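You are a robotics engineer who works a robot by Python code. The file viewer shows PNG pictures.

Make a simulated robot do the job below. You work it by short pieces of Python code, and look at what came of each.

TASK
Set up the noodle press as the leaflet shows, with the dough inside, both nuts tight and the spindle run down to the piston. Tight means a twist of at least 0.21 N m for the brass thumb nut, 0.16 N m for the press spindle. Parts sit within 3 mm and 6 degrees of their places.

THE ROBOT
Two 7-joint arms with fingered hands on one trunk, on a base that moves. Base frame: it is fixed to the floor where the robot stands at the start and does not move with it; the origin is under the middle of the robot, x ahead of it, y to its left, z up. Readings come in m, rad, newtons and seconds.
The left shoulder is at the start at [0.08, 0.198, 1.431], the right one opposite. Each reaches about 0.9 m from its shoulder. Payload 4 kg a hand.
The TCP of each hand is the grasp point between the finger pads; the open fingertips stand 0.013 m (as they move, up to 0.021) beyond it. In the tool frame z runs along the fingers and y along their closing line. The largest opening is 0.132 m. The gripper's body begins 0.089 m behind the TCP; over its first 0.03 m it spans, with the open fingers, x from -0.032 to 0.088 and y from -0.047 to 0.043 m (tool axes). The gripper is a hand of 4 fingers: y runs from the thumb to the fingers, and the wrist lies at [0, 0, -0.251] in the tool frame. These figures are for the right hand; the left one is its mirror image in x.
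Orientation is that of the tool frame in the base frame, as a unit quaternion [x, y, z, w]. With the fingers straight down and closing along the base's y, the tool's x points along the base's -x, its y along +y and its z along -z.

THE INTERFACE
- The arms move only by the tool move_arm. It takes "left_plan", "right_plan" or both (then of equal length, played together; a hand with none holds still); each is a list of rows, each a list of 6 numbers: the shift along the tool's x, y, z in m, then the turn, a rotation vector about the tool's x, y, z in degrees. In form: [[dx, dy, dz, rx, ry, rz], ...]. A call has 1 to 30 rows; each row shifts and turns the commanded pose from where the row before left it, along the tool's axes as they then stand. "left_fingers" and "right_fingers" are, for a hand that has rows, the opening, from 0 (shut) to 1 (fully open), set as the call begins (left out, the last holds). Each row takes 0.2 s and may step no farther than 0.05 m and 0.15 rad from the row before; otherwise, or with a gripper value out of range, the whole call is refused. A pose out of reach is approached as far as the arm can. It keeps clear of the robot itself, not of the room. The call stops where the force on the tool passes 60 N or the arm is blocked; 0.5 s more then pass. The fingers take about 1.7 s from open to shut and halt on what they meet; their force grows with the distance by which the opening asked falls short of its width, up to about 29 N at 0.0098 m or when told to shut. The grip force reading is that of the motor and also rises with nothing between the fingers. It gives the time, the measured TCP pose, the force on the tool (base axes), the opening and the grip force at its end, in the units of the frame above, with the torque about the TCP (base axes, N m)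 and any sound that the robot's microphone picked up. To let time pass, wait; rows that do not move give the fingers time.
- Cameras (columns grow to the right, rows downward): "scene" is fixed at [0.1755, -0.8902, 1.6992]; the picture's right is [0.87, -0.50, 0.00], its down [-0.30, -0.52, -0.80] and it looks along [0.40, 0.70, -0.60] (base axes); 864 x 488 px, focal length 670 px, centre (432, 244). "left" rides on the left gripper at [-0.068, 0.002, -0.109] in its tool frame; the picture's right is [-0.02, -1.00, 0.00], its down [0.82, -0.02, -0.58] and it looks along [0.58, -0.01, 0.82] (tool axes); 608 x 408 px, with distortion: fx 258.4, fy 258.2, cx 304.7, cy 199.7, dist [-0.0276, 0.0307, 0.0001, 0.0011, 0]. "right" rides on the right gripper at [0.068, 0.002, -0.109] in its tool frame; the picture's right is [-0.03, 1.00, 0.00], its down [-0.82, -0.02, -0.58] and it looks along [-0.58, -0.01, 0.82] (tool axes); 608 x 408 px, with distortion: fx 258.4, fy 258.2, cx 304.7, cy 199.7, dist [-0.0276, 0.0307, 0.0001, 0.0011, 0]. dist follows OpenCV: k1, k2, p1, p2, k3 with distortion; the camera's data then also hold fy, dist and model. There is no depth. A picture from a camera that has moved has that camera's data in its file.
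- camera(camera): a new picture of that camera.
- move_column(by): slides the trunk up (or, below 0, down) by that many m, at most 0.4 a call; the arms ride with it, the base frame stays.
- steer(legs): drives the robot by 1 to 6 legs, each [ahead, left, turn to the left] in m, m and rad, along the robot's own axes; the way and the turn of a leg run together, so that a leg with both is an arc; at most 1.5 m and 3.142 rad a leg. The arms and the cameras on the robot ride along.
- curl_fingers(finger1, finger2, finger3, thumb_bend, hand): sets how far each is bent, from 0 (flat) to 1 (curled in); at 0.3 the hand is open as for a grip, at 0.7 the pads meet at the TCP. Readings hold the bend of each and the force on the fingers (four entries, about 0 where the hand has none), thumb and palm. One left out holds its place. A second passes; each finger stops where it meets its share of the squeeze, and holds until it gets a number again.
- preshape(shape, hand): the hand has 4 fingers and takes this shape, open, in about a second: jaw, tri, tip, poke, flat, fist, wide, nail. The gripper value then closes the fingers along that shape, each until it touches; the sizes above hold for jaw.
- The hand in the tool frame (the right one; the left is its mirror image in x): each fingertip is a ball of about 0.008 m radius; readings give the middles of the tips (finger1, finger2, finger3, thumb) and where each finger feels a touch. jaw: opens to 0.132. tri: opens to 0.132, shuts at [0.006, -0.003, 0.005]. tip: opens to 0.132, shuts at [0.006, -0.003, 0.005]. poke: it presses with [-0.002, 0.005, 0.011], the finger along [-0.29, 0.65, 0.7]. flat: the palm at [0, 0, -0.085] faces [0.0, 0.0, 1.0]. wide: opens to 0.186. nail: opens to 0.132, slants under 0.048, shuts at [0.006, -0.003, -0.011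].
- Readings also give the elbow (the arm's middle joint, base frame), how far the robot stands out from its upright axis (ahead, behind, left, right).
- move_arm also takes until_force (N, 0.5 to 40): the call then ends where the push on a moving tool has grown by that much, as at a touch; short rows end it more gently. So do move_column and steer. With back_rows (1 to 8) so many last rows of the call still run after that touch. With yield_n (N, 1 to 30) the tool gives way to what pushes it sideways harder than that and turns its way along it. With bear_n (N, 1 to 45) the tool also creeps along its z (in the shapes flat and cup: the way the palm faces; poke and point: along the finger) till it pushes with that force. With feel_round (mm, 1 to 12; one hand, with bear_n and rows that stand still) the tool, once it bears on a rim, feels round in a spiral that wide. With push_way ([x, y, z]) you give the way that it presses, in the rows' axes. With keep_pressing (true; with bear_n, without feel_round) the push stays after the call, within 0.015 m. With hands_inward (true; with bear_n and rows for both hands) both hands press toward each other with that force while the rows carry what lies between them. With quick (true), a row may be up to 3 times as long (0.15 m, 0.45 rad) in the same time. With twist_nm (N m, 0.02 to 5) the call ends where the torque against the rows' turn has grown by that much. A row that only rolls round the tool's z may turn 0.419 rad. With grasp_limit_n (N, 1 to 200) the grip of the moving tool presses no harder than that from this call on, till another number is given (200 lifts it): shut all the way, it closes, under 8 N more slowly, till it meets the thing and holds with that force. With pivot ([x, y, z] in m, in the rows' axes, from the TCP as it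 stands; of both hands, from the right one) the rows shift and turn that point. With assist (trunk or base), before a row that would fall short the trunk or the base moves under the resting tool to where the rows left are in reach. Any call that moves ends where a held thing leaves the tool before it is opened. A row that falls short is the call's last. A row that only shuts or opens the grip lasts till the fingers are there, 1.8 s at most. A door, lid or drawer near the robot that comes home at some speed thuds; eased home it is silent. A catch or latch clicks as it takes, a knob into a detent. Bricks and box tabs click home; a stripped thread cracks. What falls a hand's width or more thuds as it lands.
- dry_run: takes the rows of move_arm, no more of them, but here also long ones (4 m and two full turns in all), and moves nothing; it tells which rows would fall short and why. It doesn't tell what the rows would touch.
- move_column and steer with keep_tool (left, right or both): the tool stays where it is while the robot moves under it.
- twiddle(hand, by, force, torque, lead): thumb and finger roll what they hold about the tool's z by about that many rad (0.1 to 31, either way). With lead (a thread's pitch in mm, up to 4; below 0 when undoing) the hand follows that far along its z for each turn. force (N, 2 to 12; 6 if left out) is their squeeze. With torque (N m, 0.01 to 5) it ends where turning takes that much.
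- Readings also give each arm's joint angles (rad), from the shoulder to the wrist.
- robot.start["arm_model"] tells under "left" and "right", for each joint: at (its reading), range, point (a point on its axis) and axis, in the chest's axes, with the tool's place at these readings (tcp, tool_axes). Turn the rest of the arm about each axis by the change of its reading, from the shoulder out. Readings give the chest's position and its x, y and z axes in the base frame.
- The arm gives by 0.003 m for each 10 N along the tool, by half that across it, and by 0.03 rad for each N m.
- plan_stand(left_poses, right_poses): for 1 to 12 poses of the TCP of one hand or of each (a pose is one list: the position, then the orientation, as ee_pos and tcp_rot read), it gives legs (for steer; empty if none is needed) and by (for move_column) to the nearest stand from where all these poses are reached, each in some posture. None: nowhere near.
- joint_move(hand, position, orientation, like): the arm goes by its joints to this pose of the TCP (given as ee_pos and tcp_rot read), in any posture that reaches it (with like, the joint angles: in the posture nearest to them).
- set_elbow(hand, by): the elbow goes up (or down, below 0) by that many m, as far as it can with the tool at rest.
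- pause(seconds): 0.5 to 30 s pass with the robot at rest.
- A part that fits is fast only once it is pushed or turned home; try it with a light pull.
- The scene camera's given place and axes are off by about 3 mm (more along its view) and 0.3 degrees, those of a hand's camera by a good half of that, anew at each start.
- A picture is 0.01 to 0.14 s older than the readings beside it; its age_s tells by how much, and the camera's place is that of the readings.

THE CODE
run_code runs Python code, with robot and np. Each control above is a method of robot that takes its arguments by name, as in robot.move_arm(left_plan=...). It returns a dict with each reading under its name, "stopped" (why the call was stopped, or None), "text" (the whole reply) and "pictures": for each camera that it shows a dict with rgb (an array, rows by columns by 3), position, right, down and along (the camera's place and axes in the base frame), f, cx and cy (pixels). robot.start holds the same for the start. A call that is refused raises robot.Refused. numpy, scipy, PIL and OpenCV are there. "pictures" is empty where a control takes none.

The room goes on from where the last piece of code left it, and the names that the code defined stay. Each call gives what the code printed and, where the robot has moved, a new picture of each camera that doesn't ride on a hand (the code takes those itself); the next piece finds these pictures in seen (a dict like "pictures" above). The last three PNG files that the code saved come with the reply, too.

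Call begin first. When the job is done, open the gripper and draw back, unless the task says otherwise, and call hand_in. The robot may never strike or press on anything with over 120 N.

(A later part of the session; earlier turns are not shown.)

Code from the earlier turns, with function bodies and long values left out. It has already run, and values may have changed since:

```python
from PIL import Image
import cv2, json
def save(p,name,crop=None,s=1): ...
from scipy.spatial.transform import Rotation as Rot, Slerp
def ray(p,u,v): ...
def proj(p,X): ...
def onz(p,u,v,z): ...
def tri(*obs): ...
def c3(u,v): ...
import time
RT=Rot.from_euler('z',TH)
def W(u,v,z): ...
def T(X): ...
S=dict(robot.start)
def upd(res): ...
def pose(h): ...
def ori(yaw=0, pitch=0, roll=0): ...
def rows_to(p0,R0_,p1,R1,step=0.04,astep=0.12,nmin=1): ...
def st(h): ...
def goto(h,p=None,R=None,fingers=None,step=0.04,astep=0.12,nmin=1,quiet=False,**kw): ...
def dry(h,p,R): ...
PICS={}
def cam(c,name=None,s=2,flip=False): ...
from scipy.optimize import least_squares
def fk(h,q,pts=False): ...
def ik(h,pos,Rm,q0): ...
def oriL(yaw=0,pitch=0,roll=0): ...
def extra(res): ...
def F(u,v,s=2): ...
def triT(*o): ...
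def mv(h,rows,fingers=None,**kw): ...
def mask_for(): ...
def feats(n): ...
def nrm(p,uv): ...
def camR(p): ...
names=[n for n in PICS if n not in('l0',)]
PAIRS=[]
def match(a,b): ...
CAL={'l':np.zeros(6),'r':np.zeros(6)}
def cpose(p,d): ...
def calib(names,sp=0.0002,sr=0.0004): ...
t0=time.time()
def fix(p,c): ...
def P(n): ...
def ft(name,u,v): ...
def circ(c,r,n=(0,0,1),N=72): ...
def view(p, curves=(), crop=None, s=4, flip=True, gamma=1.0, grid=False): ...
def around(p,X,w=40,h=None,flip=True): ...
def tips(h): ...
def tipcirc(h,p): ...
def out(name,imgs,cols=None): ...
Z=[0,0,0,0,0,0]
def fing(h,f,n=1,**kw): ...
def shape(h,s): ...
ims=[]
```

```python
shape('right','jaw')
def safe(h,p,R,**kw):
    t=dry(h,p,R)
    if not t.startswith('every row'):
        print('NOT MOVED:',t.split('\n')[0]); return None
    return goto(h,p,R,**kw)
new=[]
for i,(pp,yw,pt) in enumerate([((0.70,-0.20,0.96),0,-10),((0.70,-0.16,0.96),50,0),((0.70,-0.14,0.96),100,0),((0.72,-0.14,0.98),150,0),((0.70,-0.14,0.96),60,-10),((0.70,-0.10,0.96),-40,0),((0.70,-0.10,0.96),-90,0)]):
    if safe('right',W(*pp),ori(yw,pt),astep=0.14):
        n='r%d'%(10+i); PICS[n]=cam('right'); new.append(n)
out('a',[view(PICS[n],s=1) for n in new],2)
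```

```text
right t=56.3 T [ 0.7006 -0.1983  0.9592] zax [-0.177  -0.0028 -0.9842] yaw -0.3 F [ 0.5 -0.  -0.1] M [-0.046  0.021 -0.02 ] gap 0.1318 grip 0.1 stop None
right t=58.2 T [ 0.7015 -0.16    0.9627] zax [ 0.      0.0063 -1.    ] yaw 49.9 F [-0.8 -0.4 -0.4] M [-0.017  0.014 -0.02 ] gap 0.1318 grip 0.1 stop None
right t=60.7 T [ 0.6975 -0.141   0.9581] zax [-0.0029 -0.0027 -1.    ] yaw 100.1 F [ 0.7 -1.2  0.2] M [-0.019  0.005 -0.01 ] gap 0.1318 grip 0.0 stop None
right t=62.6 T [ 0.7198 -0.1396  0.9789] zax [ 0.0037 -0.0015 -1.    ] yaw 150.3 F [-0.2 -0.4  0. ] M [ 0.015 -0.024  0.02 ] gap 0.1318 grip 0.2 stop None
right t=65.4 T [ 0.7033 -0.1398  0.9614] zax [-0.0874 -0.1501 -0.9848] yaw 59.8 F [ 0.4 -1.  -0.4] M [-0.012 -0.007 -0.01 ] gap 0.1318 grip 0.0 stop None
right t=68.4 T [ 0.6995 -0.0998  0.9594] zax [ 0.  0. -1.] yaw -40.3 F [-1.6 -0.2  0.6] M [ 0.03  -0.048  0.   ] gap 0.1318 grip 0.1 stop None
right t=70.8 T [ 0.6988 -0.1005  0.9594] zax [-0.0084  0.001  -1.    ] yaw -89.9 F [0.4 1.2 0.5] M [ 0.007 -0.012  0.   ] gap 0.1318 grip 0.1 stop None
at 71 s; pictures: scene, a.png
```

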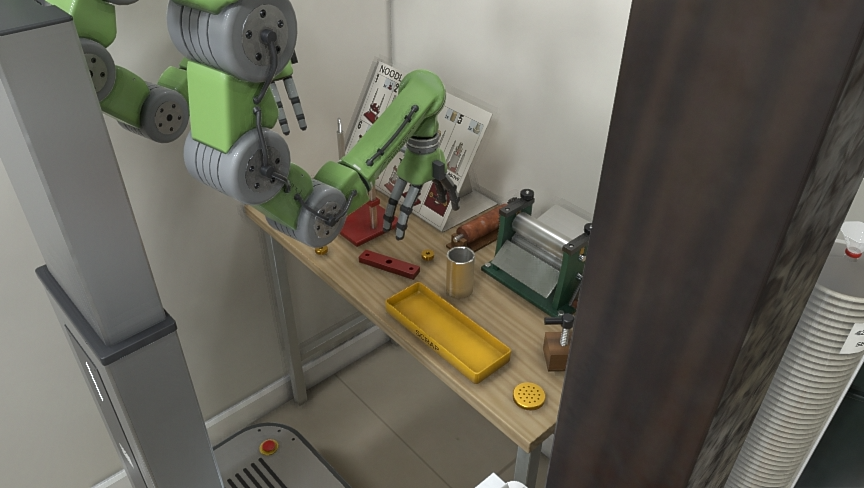

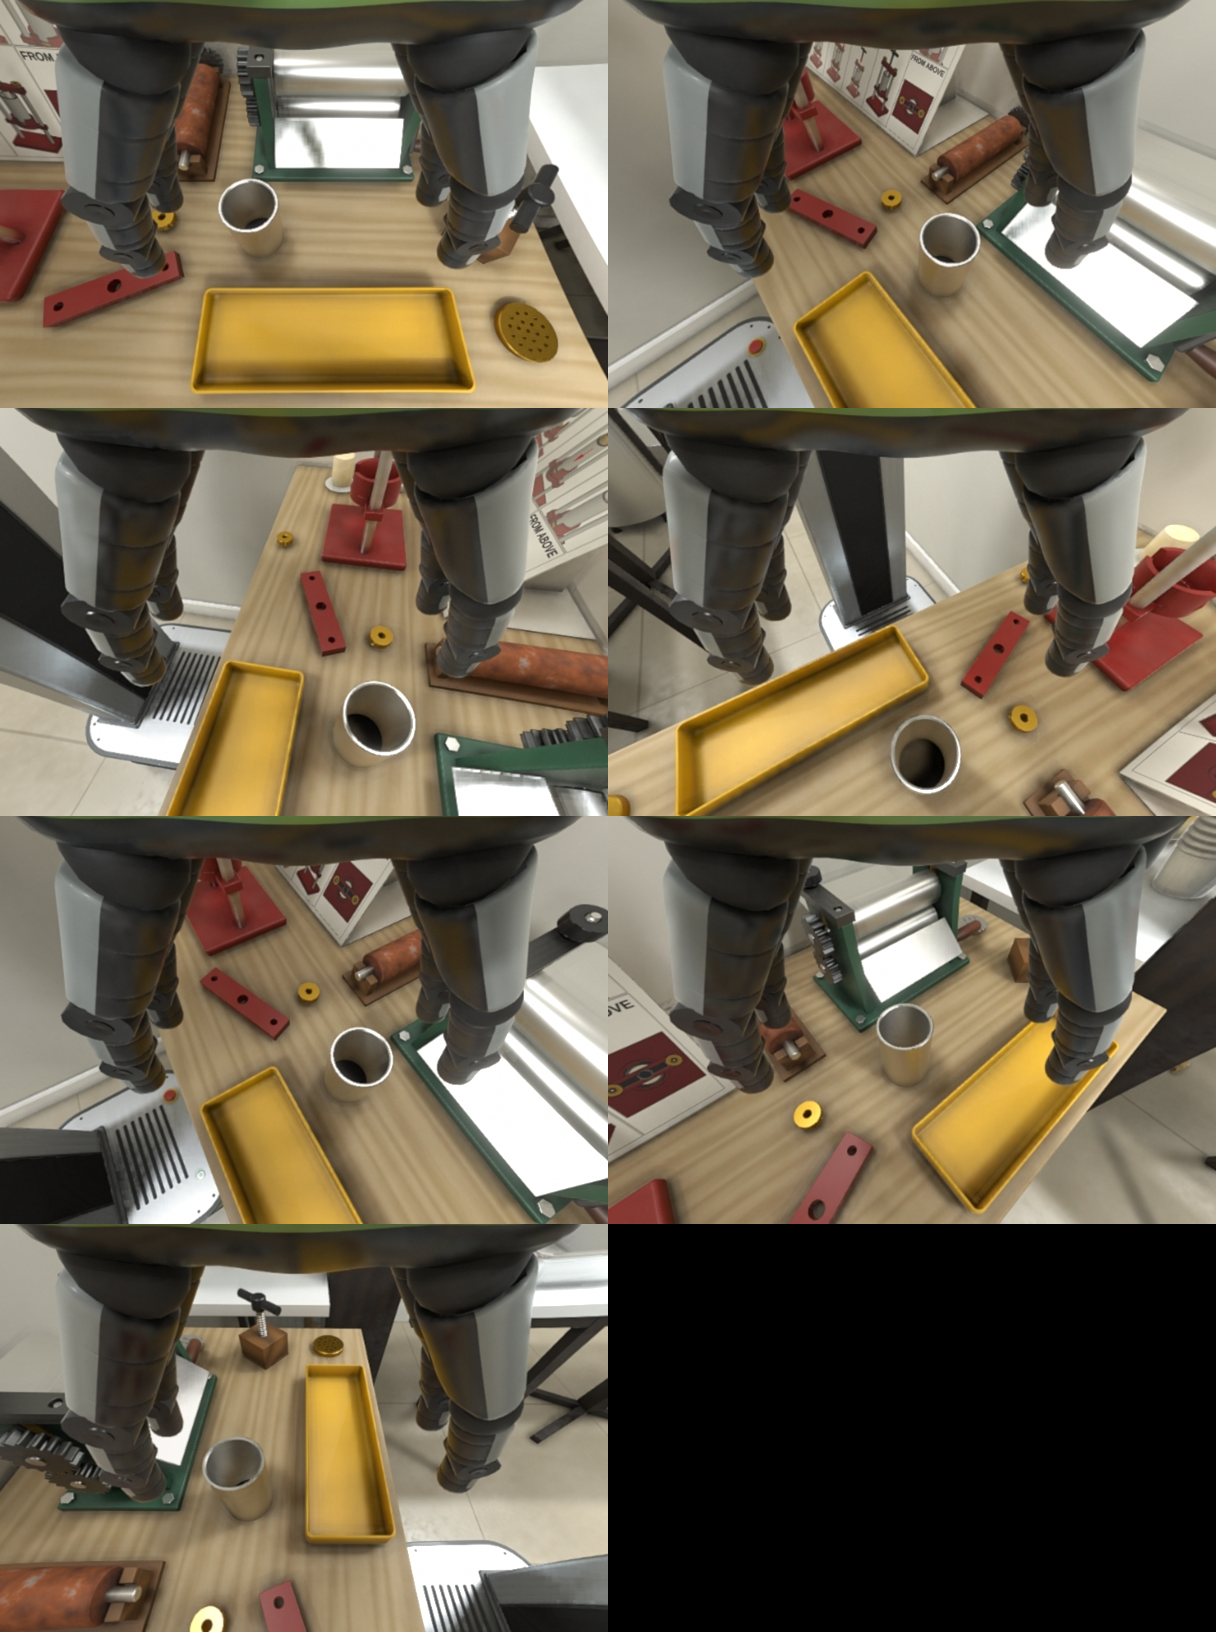

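```python
def rect(p,c,half=0.03,res=0.00025,halfv=None):
    # top view in table frame: up=+u, left=+v ; c in table frame
    halfv=halfv or half
    n=int(round(2*half/res));m=int(round(2*halfv/res))
    uu=c[0]+half-(np.arange(n)+.5)*res; vv=c[1]+halfv-(np.arange(m)+.5)*res
    U,V=np.meshgrid(uu,vv,indexing='ij')
    X=RT.apply(np.c_[U.ravel(),V.ravel(),np.full(U.size,c[2])])
    uv=fproj(p,X).reshape(n,m,2).astype(np.float32)
    return cv2.remap(p['rgb'],uv[...,0],uv[...,1],cv2.INTER_CUBIC),U,V
def fproj(p,X):
    X=np.atleast_2d(X)-p['position']; z=X@p['along']; z=np.where(z>1e-3,z,1e-3)
    x=X@p['right']/z;y=X@p['down']/z; k1,k2,p1,p2,k3=p.get('dist',np.zeros(5)); r2=x*x+y*y
    g=1+k1*r2+k2*r2*r2
    return np.c_[p['f']*(x*g+2*p1*x*y+p2*(r2+2*x*x))+p['cx'],p.get('fy',p['f'])*(y*g+p1*(r2+2*y*y)+2*p2*x*y)+p['cy']]
proj=lambda p,X: fproj(p,np.array(X,float))
h1=triT(ft('r4',537,608),ft('r5',297,640),ft('r3',432,637),ft('l3',949,703),ft('r1',490,745))
h2=triT(ft('r4',605,653),ft('r5',391,604),ft('r3',498,669),ft('l3',1001,661),ft('r1',564,742))
h3=triT(ft('r4',683,704),ft('r5',479,571),ft('r3',568,705),ft('l3',1051,623),ft('r1',639,739))
n1=triT(ft('r4',738,621),ft('r5',466,484),ft('r3',616,618),ft('l4',812,415),ft('r1',641,656))
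n2=triT(ft('r4',403,559),ft('r5',70,777),ft('r3',295,610),ft('l4',815,663),ft('r1',331,791))
for x in(h1,h2,h3,n1,n2):print(x)
allv=['r1','r3','r4','r5','r10','r11','r12','r13','r14','r15','r16','l3','l4','l5']
ims=[]
for n in allv:
    a,U,V=rect(P(n),(0.725,0.01,h2[0][2]),0.09,0.0006); a=a.copy(); cv2.putText(a,n,(5,20),0,0.7,(255,255,255),2); ims.append(a)
out('a',ims,4)
```

```text
(array([0.6828, 0.0651, 0.7751]), array([0.5, 0.7, 0.8, 0.3, 0.8]))
(array([0.7026, 0.0131, 0.7746]), array([0.6, 0.7, 0.9, 0.3, 1. ]))
(array([ 0.722 , -0.0396,  0.7749]), array([0.6, 0.8, 0.5, 0.2, 1.1]))
(array([ 0.7877, -0.0229,  0.7716]), array([0.2, 0.9, 0.1, 0.7, 0.9]))
(array([0.6222, 0.1583, 0.7727]), array([0.4, 1.6, 0.7, 0.8, 0.4]))
at 71 s; pictures: a.png
```

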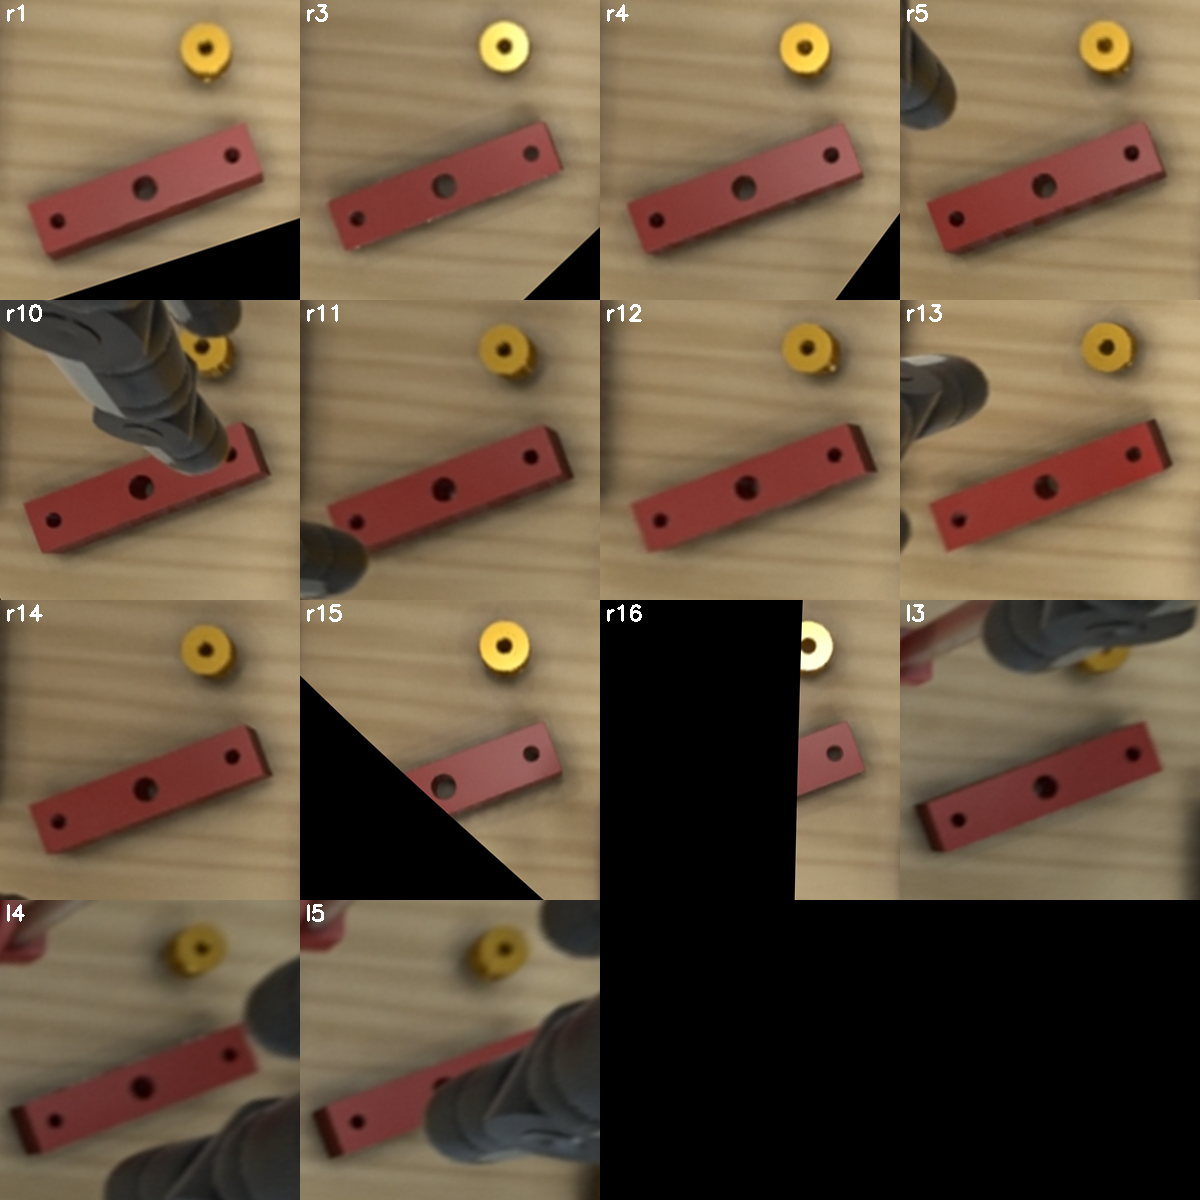

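```python
from scipy import ndimage as ndi
def hole_center(p,c,r,chan=0):
    a,U,V=rect(p,c,r*1.7+0.002,0.0002); g=a.astype(float)
    f=g[...,0]-0.5*(g[...,1]+g[...,2])*(0.6 if chan==0 else 0.3)
    c2=np.array(c[:2],float)
    for it in range(4):
        D=np.hypot(U-c2[0],V-c2[1]); ring=(D>r*1.35)&(D<r*1.7); bg=np.median(f[ring]); lo=np.median(f[D<r*0.5])
        w=np.clip((bg-f)/(bg-lo+1e-6),0,1); w=np.clip((w-0.3)/0.4,0,1)*(D<r*1.45)
        c2=np.array([(w*U).sum(),(w*V).sum()])/w.sum()
    return np.r_[c2,c[2]],np.sqrt(w.sum()*0.0002**2/np.pi),np.std(f[ring])/bg
TR={}
for k,c,r,ch,bad in(('h1',h1[0],0.0047,0,['r15','r16','r11']),('h2',h2[0],0.007,0,['r15','r16','l5']),('h3',h3[0],0.0047,0,['r10','l5']),('n1',n1[0],0.0045,1,['r10','l3','r16'])):
    TR[k]=dict(X=W(*c),obs=[])
    for n in allv:
        if n in bad: continue
        X,rr,q=hole_center(P(n),c,r,ch)
        print(k,n,((X-c)*1000)[:2].round(1),round(rr*1000,1),round(q,2),end=' | ')
        if q<0.15: TR[k]['obs'].append((n,proj(P(n),W(*X))[0]))
    print()
for n in new:
    feats(n)
for i,a in enumerate(new):
    for b in names+new[:i]: match(a,b)
names=names+new
def calib(names,sp=0.0002,sr=0.0004):
    idx={n:i for i,n in enumerate(names)}; ks=list(TR); NE=6*len(names)
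    def res(x):
        D={'l':x[:6],'r':x[6:12]}; E=x[12:12+NE].reshape(-1,6); XX=x[12+NE:].reshape(-1,3)
        Pp={n:cpose(PICS[n],D[n[0]]+E[idx[n]]) for n in names}
        out=[]
        for a,b,A,B in PAIRS:
            ta,Ra=Pp[a];tb,Rb=Pp[b]; t=tb-ta
            tx=np.array([[0,-t[2],t[1]],[t[2],0,-t[0]],[-t[1],t[0],0]])
            Em=Rb.T@tx@Ra; l1=A@Em.T; l2=B@Em
            e=(l1*B).sum(1)/np.sqrt((l1[:,:2]**2).sum(1)+(l2[:,:2]**2).sum(1))*258/0.35
            out.append(np.sign(e)*np.sqrt(2*np.log1p(e*e/2))*0.3)
        for k,X in zip(ks,XX):
            for n,xy in TRN[k]:
                c=Pp[n][1].T@(X-Pp[n][0]); out.append((c[:2]/c[2]-xy)*258/0.25)
        w=np.array([.002]*3+[.004]*3)
        out+= [D['l']/w,D['r']/w,(E/np.array([sp]*3+[sr]*3)).ravel()]
        return np.concatenate(out)
    TRN={k:[(n,nrm(PICS[n],uv)[0,:2]) for n,uv in TR[k]['obs']] for k in ks}
    x0=np.r_[CAL['l'],CAL['r'],np.zeros(NE),np.concatenate([TR[k]['X'] for k in ks])]
    s=least_squares(res,x0,x_scale=1e-3,max_nfev=12)
    cov=np.linalg.inv(s.jac.T@s.jac)
    print('\nl',s.x[:6]*1000,'\nr',s.x[6:12]*1000,'\nsd',np.sqrt(np.diag(cov))[:12]*1000,'med',np.median(abs(s.fun)))
    print((s.x[12:12+NE].reshape(-1,6)*1000).round(2))
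    for k,X in zip(ks,s.x[12+NE:].reshape(-1,3)): TR[k]['X']=X; print(k,T(X))
    CAL['l']=s.x[:6];CAL['r']=s.x[6:12]
calib(names)
```

```text
h1 r1 [-0.9  0.1] 4.4 0.02 | h1 r3 [0.9 0.3] 4.3 0.02 | h1 r4 [-0.1  0.6] 4.4 0.02 | h1 r5 [0.7 0.6] 4.5 0.02 | h1 r10 [-0.   2.3] 4.5 0.02 | h1 r12 [-0.2 -1.7] 4.2 0.02 | h1 r13 [ 0.3 -0.9] 4.2 0.03 | h1 r14 [-1.  -0.7] 4.3 0.02 | h1 l3 [0.1 0.1] 4.2 0.02 | h1 l4 [-0.4  2.1] 4.1 0.03 | h1 l5 [-1.1  0.7] 4.1 0.03 | 
h2 r1 [-0.7 -0.1] 7.2 0.02 | h2 r3 [0.7 0.3] 7.2 0.01 | h2 r4 [-0.4  0.4] 7.2 0.01 | h2 r5 [0.7 0.3] 7.3 0.01 | h2 r10 [-0.1  1.9] 7.3 0.01 | h2 r11 [-1.4  0.5] 7.0 0.02 | h2 r12 [-0.4 -1.5] 7.0 0.02 | h2 r13 [ 0.1 -0.9] 7.1 0.02 | h2 r14 [-1.3 -0.6] 7.1 0.02 | h2 l3 [ 0.2 -0.5] 7.0 0.02 | h2 l4 [-0.4  1.3] 6.7 0.03 | 
h3 r1 [-0.7  0.3] 4.5 0.02 | h3 r3 [0.7 0.8] 4.4 0.02 | h3 r4 [-0.4  0.7] 4.6 0.02 | h3 r5 [0.8 0.5] 4.5 0.02 | h3 r11 [-1.3  0.9] 4.3 0.02 | h3 r12 [-0.3 -1.3] 4.2 0.02 | h3 r13 [ 0.4 -0.6] 4.4 0.03 | h3 r14 [-1.2  0.1] 4.4 0.03 | h3 r15 [0.4 0.8] 4.6 0.01 | h3 r16 [ 0.9 -1.2] 4.6 0.01 | h3 l3 [0.4 0.2] 4.2 0.03 | h3 l4 [-0.1  2.1] 4.1 0.03 | 
n1 r1 [-0.  -0.2] 4.1 0.04 | n1 r3 [-0.1  0.6] 4.4 0.02 | n1 r4 [-0.   0.6] 4.6 0.02 | n1 r5 [1.5 1. ] 4.5 0.03 | n1 r11 [-1.4  2.3] 4.1 0.03 | n1 r12 [-0.8  0.3] 4.3 0.02 | n1 r13 [-1.3  0.1] 4.6 0.03 | n1 r14 [-1.7  0.9] 4.2 0.03 | n1 r15 [1.1 0.5] 4.6 0.02 | n1 l4 [-0.7 -1.2] 3.8 0.03 | n1 l5 [-0.8 -2.9] 4.0 0.04 | 
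r10 r3 21 12 0.3 0.5 | r10 r5 51 37 -0.3 1.8 | r10 r6 15 9 -0.3 6.1 | r11 r1 57 41 -0.1 0.5 | r11 r2 36 28 -1.3 0.4 | r11 l4 30 13 1.5 0.3 | r11 r3 65 38 -0.9 0.3 | r11 l5 23 13 1.3 0.5 | r11 r4 78 64 -0.8 0.2 | r11 r5 49 29 -1.2 0.8 | r11 r6 30 12 0.7 1.1 | r11 r10 75 45 -1.4 0.6 | r12 r3 32 12 -1.2 0.5 | r12 r4 43 13 -1.0 0.4 | r12 r10 55 22 -0.8 1.8 | r12 r11 64 37 -0.6 0.4 | r13 r5 28 9 2.0 1.2 | r13 r10 36 8 -0.5 3.6 | r13 r11 34 15 -0.7 0.7 | r13 r12 37 19 0.5 0.9 | r14 r1 37 19 -0.2 1.2 | r14 r2 20 15 -1.6 0.3 | r14 r3 40 27 -0.9 0.4 | r14 r4 51 35 -1.2 0.3 | r14 r5 40 27 -1.3 0.4 | r14 r10 63 21 1.1 0.7 | r14 r11 122 106 0.0 0.5 | r14 r12 55 48 -0.3 0.5 | r14 r13 35 26 -0.1 0.5 | r15 r1 43 29 -0.4 1.4 | r15 r2 27 12 1.9 0.5 | r15 r3 34 15 1.4 0.6 | r15 r4 34 18 -0.1 0.6 | r15 r5 26 17 0.3 1.4 | r15 r11 42 21 -1.4 2.2 | r15 r12 30 9 -1.3 1.2 | r15 r14 29 16 -1.3 1.2 | r16 r2 18 10 2.4 0.5 | r16 r4 19 10 -2.3 0.5 | r16 r12 17 9 1.4 3.4 | r16 r13 15 9 0.7 0.9 | r16 r14 15 8 -0.8 0.2 | r16 r15 42 31 -0.7 0.6 | 
l [ 2.0324  2.4647  2.9214  0.1025  0.2325 -1.3464] 
r [-0.4078 -2.8208 -0.8174 -2.56   -0.9042  1.089 ] 
sd [0.6636 0.719  0.4983 1.4236 1.2356 0.8964 0.2791 0.4229 0.41   0.8726 0.7772 0.6389] med 0.17397333493813877
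[[ 0.12  0.25  0.12 -0.58  0.16  0.33]
 [-0.03 -0.   -0.02  0.02 -0.07 -0.02]
 [-0.3  -0.17 -0.09  0.46 -0.59  0.23]
 [-0.11  0.06 -0.01 -0.08 -0.17 -0.04]
 [ 0.15 -0.   -0.09  0.04  0.13  0.26]
 [-0.37  0.3   0.16 -0.66 -0.49  0.29]
 [ 0.22 -0.13 -0.51  0.23  0.4   0.2 ]
 [ 0.57 -0.09  0.07  0.15  1.02 -0.77]
 [ 0.13 -0.13  0.12  0.45  0.47 -0.37]
 [ 0.15 -0.36 -0.03  0.66  0.07 -0.06]
 [ 0.01  0.05  0.01 -0.06 -0.    0.04]
 [ 0.02  0.01 -0.02 -0.06  0.1   0.01]
 [-0.44 -0.06  0.43 -0.11 -0.88 -0.2 ]
 [-0.41  0.02  0.07 -0.05 -0.65 -0.02]
 [ 0.18  0.31  0.05 -0.47  0.26 -0.04]
 [ 0.24  0.03  0.06 -0.06  0.38  0.03]
 [-0.18  0.26 -0.12 -0.38 -0.23  0.1 ]
 [-0.03  0.05  0.1  -0.07 -0.08 -0.02]
 [ 0.1  -0.4  -0.28  0.57  0.16  0.03]]
h1 [0.6832 0.0654 0.7744]
h2 [0.7029 0.0129 0.7744]
h3 [ 0.7224 -0.0396  0.7743]
n1 [ 0.7869 -0.0235  0.7741]
at 71 s; pictures: none, as the robot has not moved
```

```python
print('postR top',triT(ft('r2',188,590),ft('r1',402,409),ft('l2',1057,484),ft('l4',780,266),ft('r4',553,189)))
print('postL top',triT(ft('l1',1098,775),ft('l2',770,508),ft('l3',730,460),ft('l4',597,341),ft('r4',461,134)))
print('postR shoulder',triT(ft('r2',228,658),ft('r1',411,447),ft('l2',1015,547),ft('l4',767,318),ft('r4',557,249)))
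print('postL shoulder',triT(ft('l1',1000,772),ft('l2',755,570),ft('l3',715,502),ft('l4',598,394),ft('r4',471,187)))
C=W(0.762,0.192,0.86)
ims=[]
for n,w in(('l2',55),('l3',55),('l4',55),('r1',55),('r4',55),('r12',55)):
    p=P(n); cr=around(p,C,w,50); print(n,cr); ims.append(view(p,[],cr,5,gamma=0.7))
out('a',ims,3)
```

```text
postR top (array([0.7627, 0.1367, 1.0165]), array([1.4, 2.8, 1.1, 1.5, 0.4]))
postL top (array([0.7656, 0.2503, 1.0174]), array([2.5, 1. , 1.8, 0.5, 1.2]))
postR shoulder (array([0.7621, 0.1374, 0.9837]), array([0.9, 1.2, 0.3, 0.1, 0.8]))
postL shoulder (array([0.765 , 0.2501, 0.9837]), array([2.7, 1.2, 1.3, 0.6, 1. ]))
l2 (353, 305, 463, 405)
l3 (329, 239, 439, 339)
l4 (280, 190, 390, 290)
r1 (138, 224, 248, 324)
r4 (209, 136, 319, 236)
r12 (319, 26, 429, 126)
at 71 s; pictures: a.png
```

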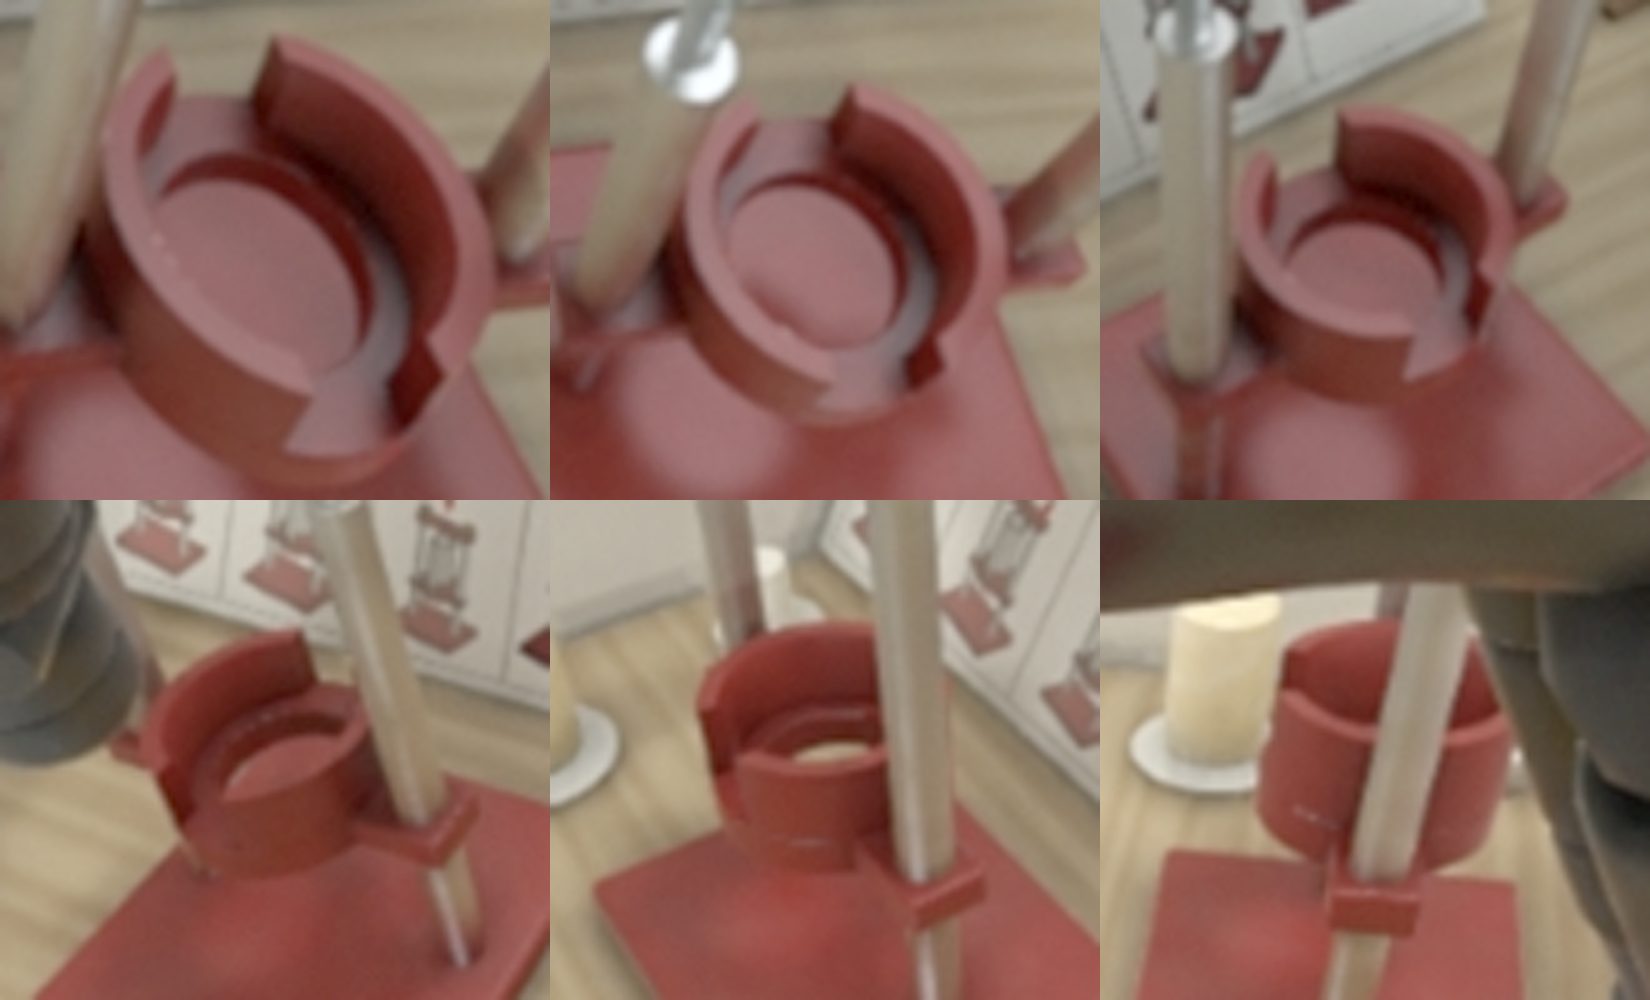

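```python
CR=dict(l2=(353,305),l3=(329,239),l4=(280,190),r1=(138,224),r4=(209,136),r12=(319,26))
def fc(n,u,v,cr=None,s=5):
    cr=cr or CR[n]; return (P(n),607-(cr[0]+(u+.5)/s-.5),407-(cr[1]+(v+.5)/s-.5))
print('BR top out',triT(fc('l2',278,37),fc('l3',307,83),fc('l4',243,105)))
print('BL top out',triT(fc('l2',167,47),fc('l3',200,100),fc('l4',165,150),fc('r1',300,130)))
print('BR bot in',triT(fc('l2',265,127),fc('l3',290,142),fc('l4',250,185)))
print('FL top out',triT(fc('l2',312,393),fc('l3',285,378),fc('l4',313,335),fc('r4',150,213)))
print('FL bot out',triT(fc('l2',285,447),fc('l3',265,403),fc('l4',303,380)))
def cT(u,v,z,r,N=60): return circ(W(u,v,z),r,N=N)
cu,cv_=0.7638,0.1937
cur=[cT(cu,cv_,0.873,0.0375),cT(cu,cv_,0.873,0.031),cT(cu,cv_,0.845,0.031),cT(cu,cv_,0.845,0.023)]
out('a',[view(P(n),cur,around(P(n),C,55,50),5,gamma=0.7) for n in CR],3)
```

```text
BR top out (array([0.7985, 0.1788, 0.8816]), array([0.8, 0.8, 0.2]))
BL top out (array([0.7991, 0.2062, 0.8801]), array([1.7, 0.6, 0.5, 0.6]))
BR bot in (array([0.8003, 0.1699, 0.8357]), array([1.3, 0.7, 1. ]))
FL top out (array([0.7299, 0.208 , 0.8801]), array([0.5, 1. , 1.5, 0.6]))
FL bot out (array([0.7317, 0.2038, 0.8473]), array([1. , 1.3, 1.3]))
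at 71 s; pictures: a.png
```

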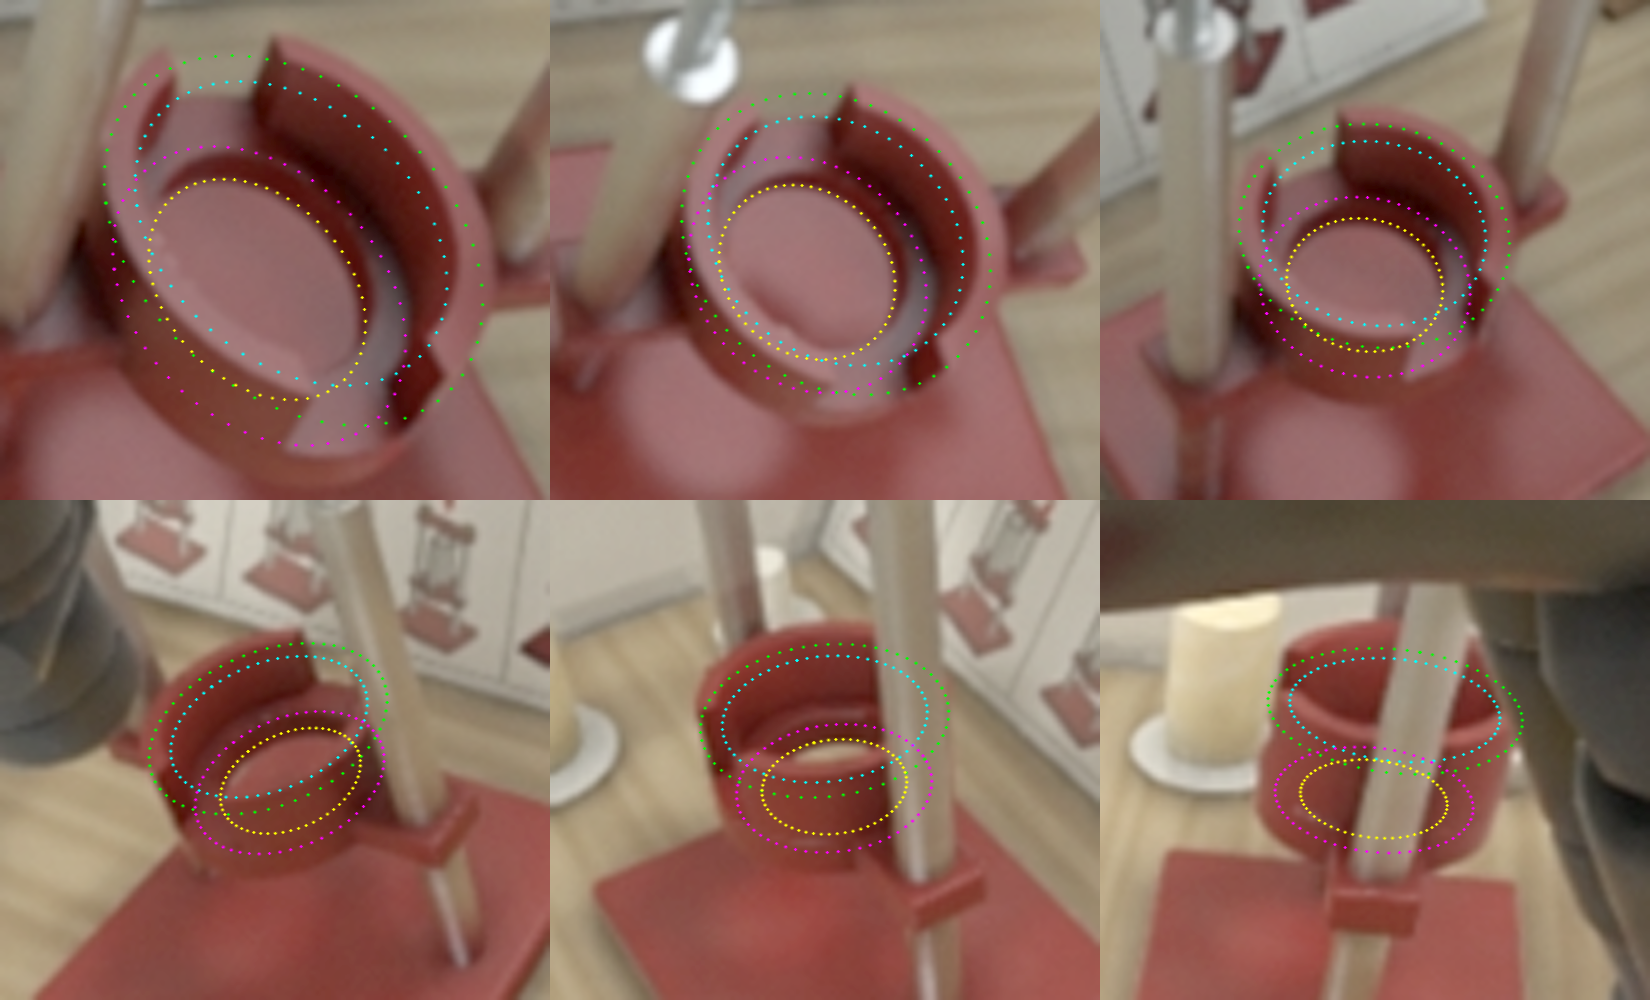

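```python
cu,cv_=0.7642,0.1932
cur=[cT(cu,cv_,0.8805,0.0375),cT(cu,cv_,0.8805,0.031),cT(cu,cv_,0.855,0.031),cT(cu,cv_,0.855,0.024)]
out('a',[view(P(n),cur,around(P(n),C,55,50),5,gamma=0.7) for n in CR],3)
print('barrel',triT(ft('r5',650,455),(P('r11'),607-(950-608),407-240),(P('r12'),607-378,407-(718-408)),(P('r13'),607-(927-608),407-(752-408)),(P('r16'),607-234,407-(1465-1224))))
print('die',triT(ft('r6',741,632),(P('r10'),607-529,407-331),(P('r16'),607-328,407-(1344-1224))))
B=(0.7595,-0.146)
cur=[cT(*B,0.857,0.029),cT(*B,0.857,0.025),cT(*B,0.760,0.029)]
out('b',[view(P(n),cur,around(P(n),W(*B,0.83),50,55),4) for n in['r5','r10','r11','r12','r13','r14','r15','r16']],4)
```

```text
barrel (array([ 0.7639, -0.1495,  0.8468]), array([0.8, 0.5, 1.3, 1.8, 1. ]))
die (array([ 0.6415, -0.4448,  0.7697]), array([0.5, 1.2, 0.7]))
at 71 s; pictures: a.png, b.png
```

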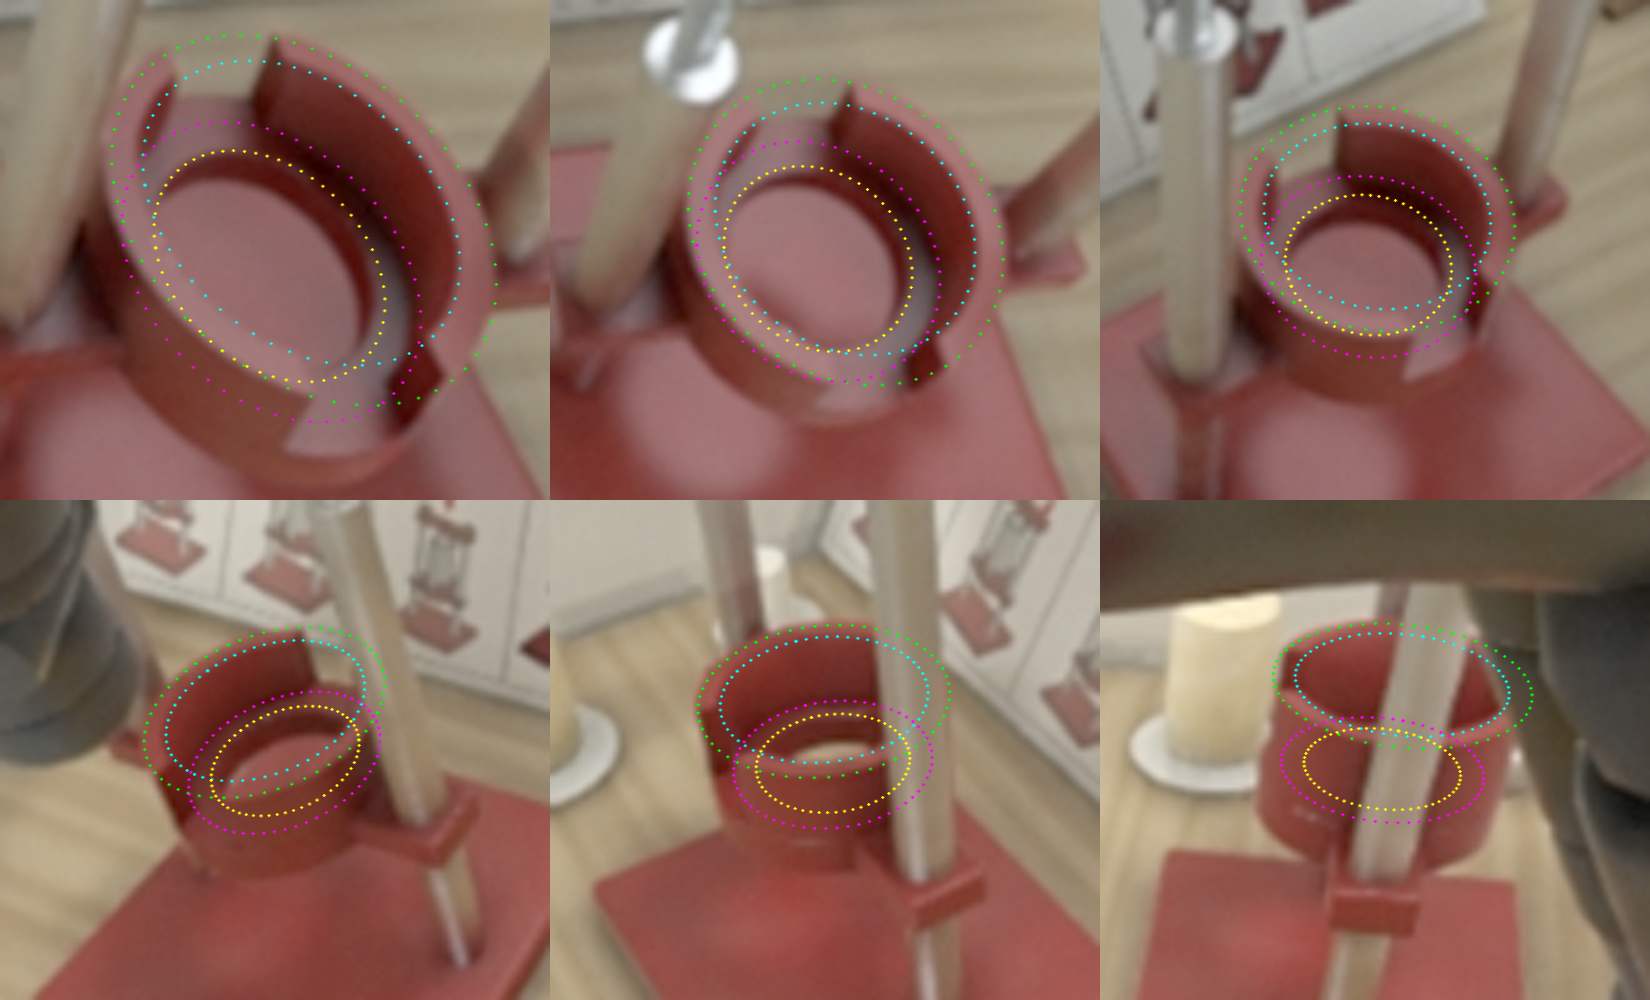

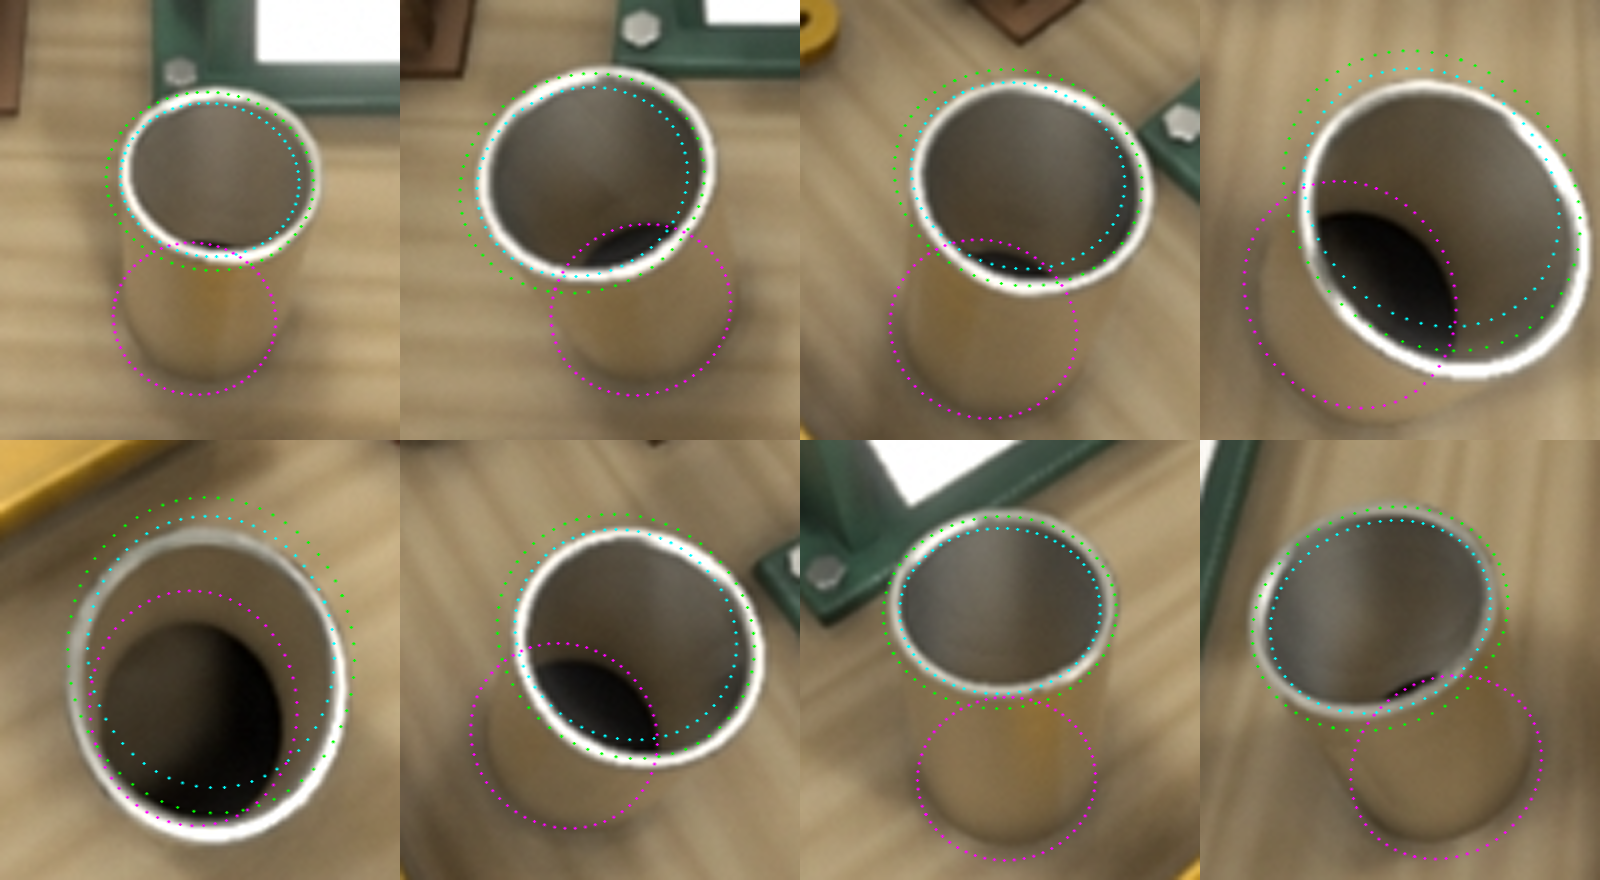

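```python
def gray(a): return a.astype(np.float32).mean(2)
def fitcirc(ps,c,r,feat=gray,mode='ridge',rng=0.004,fixz=False,fixr=False,its=3,angs=None,thr=0.25,verbose=True):
    # c in table frame, horizontal circle. mode ridge / 'down' (feature falls outward) / 'up'
    x=np.r_[c,r].astype(float)
    if angs is None: angs=np.linspace(0,360,72,endpoint=False)
    A=np.radians(angs); ims=[ndi.gaussian_filter(feat(p['rgb']),0.5) for p in ps]
    for it in range(its):
        obs=[]
        ds=np.linspace(-rng,rng,41)
        for p,im in zip(ps,ims):
            L=[]
            for a in A:
                X=RT.apply(np.c_[x[0]+(x[3]+ds)*np.cos(a),x[1]+(x[3]+ds)*np.sin(a),np.full(41,x[2])])
                uv=proj(p,X)
                if uv.min()<1 or uv[:,0].max()>im.shape[1]-2 or uv[:,1].max()>im.shape[0]-2: continue
                g=ndi.map_coordinates(im,uv.T[::-1],order=3,prefilter=False)
                if mode=='ridge': s=g-max(g[:4].mean(),g[-4:].mean())
                elif mode=='down': s=-np.gradient(g)
                else: s=np.gradient(g)
                k=int(np.argmax(s))
                if k<2 or k>38 or s[k]<=0: continue
                lab,_=ndi.label(s>0.6*s[k]); m=lab==lab[k]; w=(s-0.6*s[k])*m
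                L.append(((uv*w[:,None]).sum(0)/w.sum(),s[k]))
            if not L: continue
            smax=np.percentile([l_[1] for l_ in L],75)
            uvs=np.array([l_[0] for l_ in L if l_[1]>thr*smax])
            obs.append((T(p['position']),RT.inv().apply(nrm(p,uvs)@camR(p).T)))
        def res(y):
            z=c[2] if fixz else y[2]; rr=r if fixr else y[3]; o=[]
            for t,d in obs:
                Q=t+d*((z-t[2])/d[:,2])[:,None]; o.append(np.hypot(Q[:,0]-y[0],Q[:,1]-y[1])-rr)
            return np.concatenate(o)*1000
        s=least_squares(res,x,loss='cauchy',f_scale=0.4,x_scale=1e-3); x=s.x
        if fixz:x[2]=c[2]
        if fixr:x[3]=r
        rng=max(rng*0.7,0.002)
    if verbose: print('fit',x.round(4),'n',len(s.fun),'med res mm %.2f'%np.median(abs(s.fun)))
    return x
bv=['r5','r10','r11','r12','r13','r14','r15','r16']
xb=fitcirc([P(n) for n in bv],(0.7639,-0.1495,0.847),0.027)
for n in bv: fitcirc([P(n)],xb[:3],xb[3],fixz=True,its=1)
yel=lambda a:(a[...,0].astype(np.float32)-a[...,2])/(a[...,0].astype(np.float32)+a[...,2]+10)
xd=fitcirc([P('r6')],(0.6415,-0.4448,0.7697),0.028,yel,'down',fixz=True)
cur=[cT(*xb[:3],xb[3]),cT(*xb[:2],0.762,0.0285),cT(*xb[:2],0.762,0.0255)]
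out('b',[view(P(n),cur,around(P(n),W(*xb[:2],0.83),50,55),4) for n in bv],4)
cur=[cT(*xd[:3],xd[3]),cT(*xd[:2],0.762,xd[3])]
out('a',[view(P(n),cur,around(P(n),W(*xd[:3]),45,40),5) for n in['r6','r10','r16','r5']],4)
```

```text
fit [ 0.7623 -0.1495  0.8542  0.0273] n 478 med res mm 0.46
fit [ 0.7629 -0.1499  0.8542  0.0273] n 70 med res mm 0.19
fit [ 0.7629 -0.1487  0.8542  0.0275] n 72 med res mm 0.12
fit [ 0.7614 -0.149   0.8542  0.0273] n 72 med res mm 0.07
fit [ 0.7625 -0.1504  0.8542  0.0272] n 71 med res mm 0.07
fit [ 0.7636 -0.1493  0.8542  0.0271] n 61 med res mm 0.08
fit [ 0.7613 -0.1495  0.8542  0.0272] n 72 med res mm 0.08
fit [ 0.7622 -0.1496  0.8542  0.0275] n 62 med res mm 0.28
fit [ 0.7619 -0.1495  0.8542  0.0272] n 45 med res mm 0.15
fit [ 0.6416 -0.4432  0.7697  0.0291] n 72 med res mm 0.19
at 71 s; pictures: b.png, a.png
```

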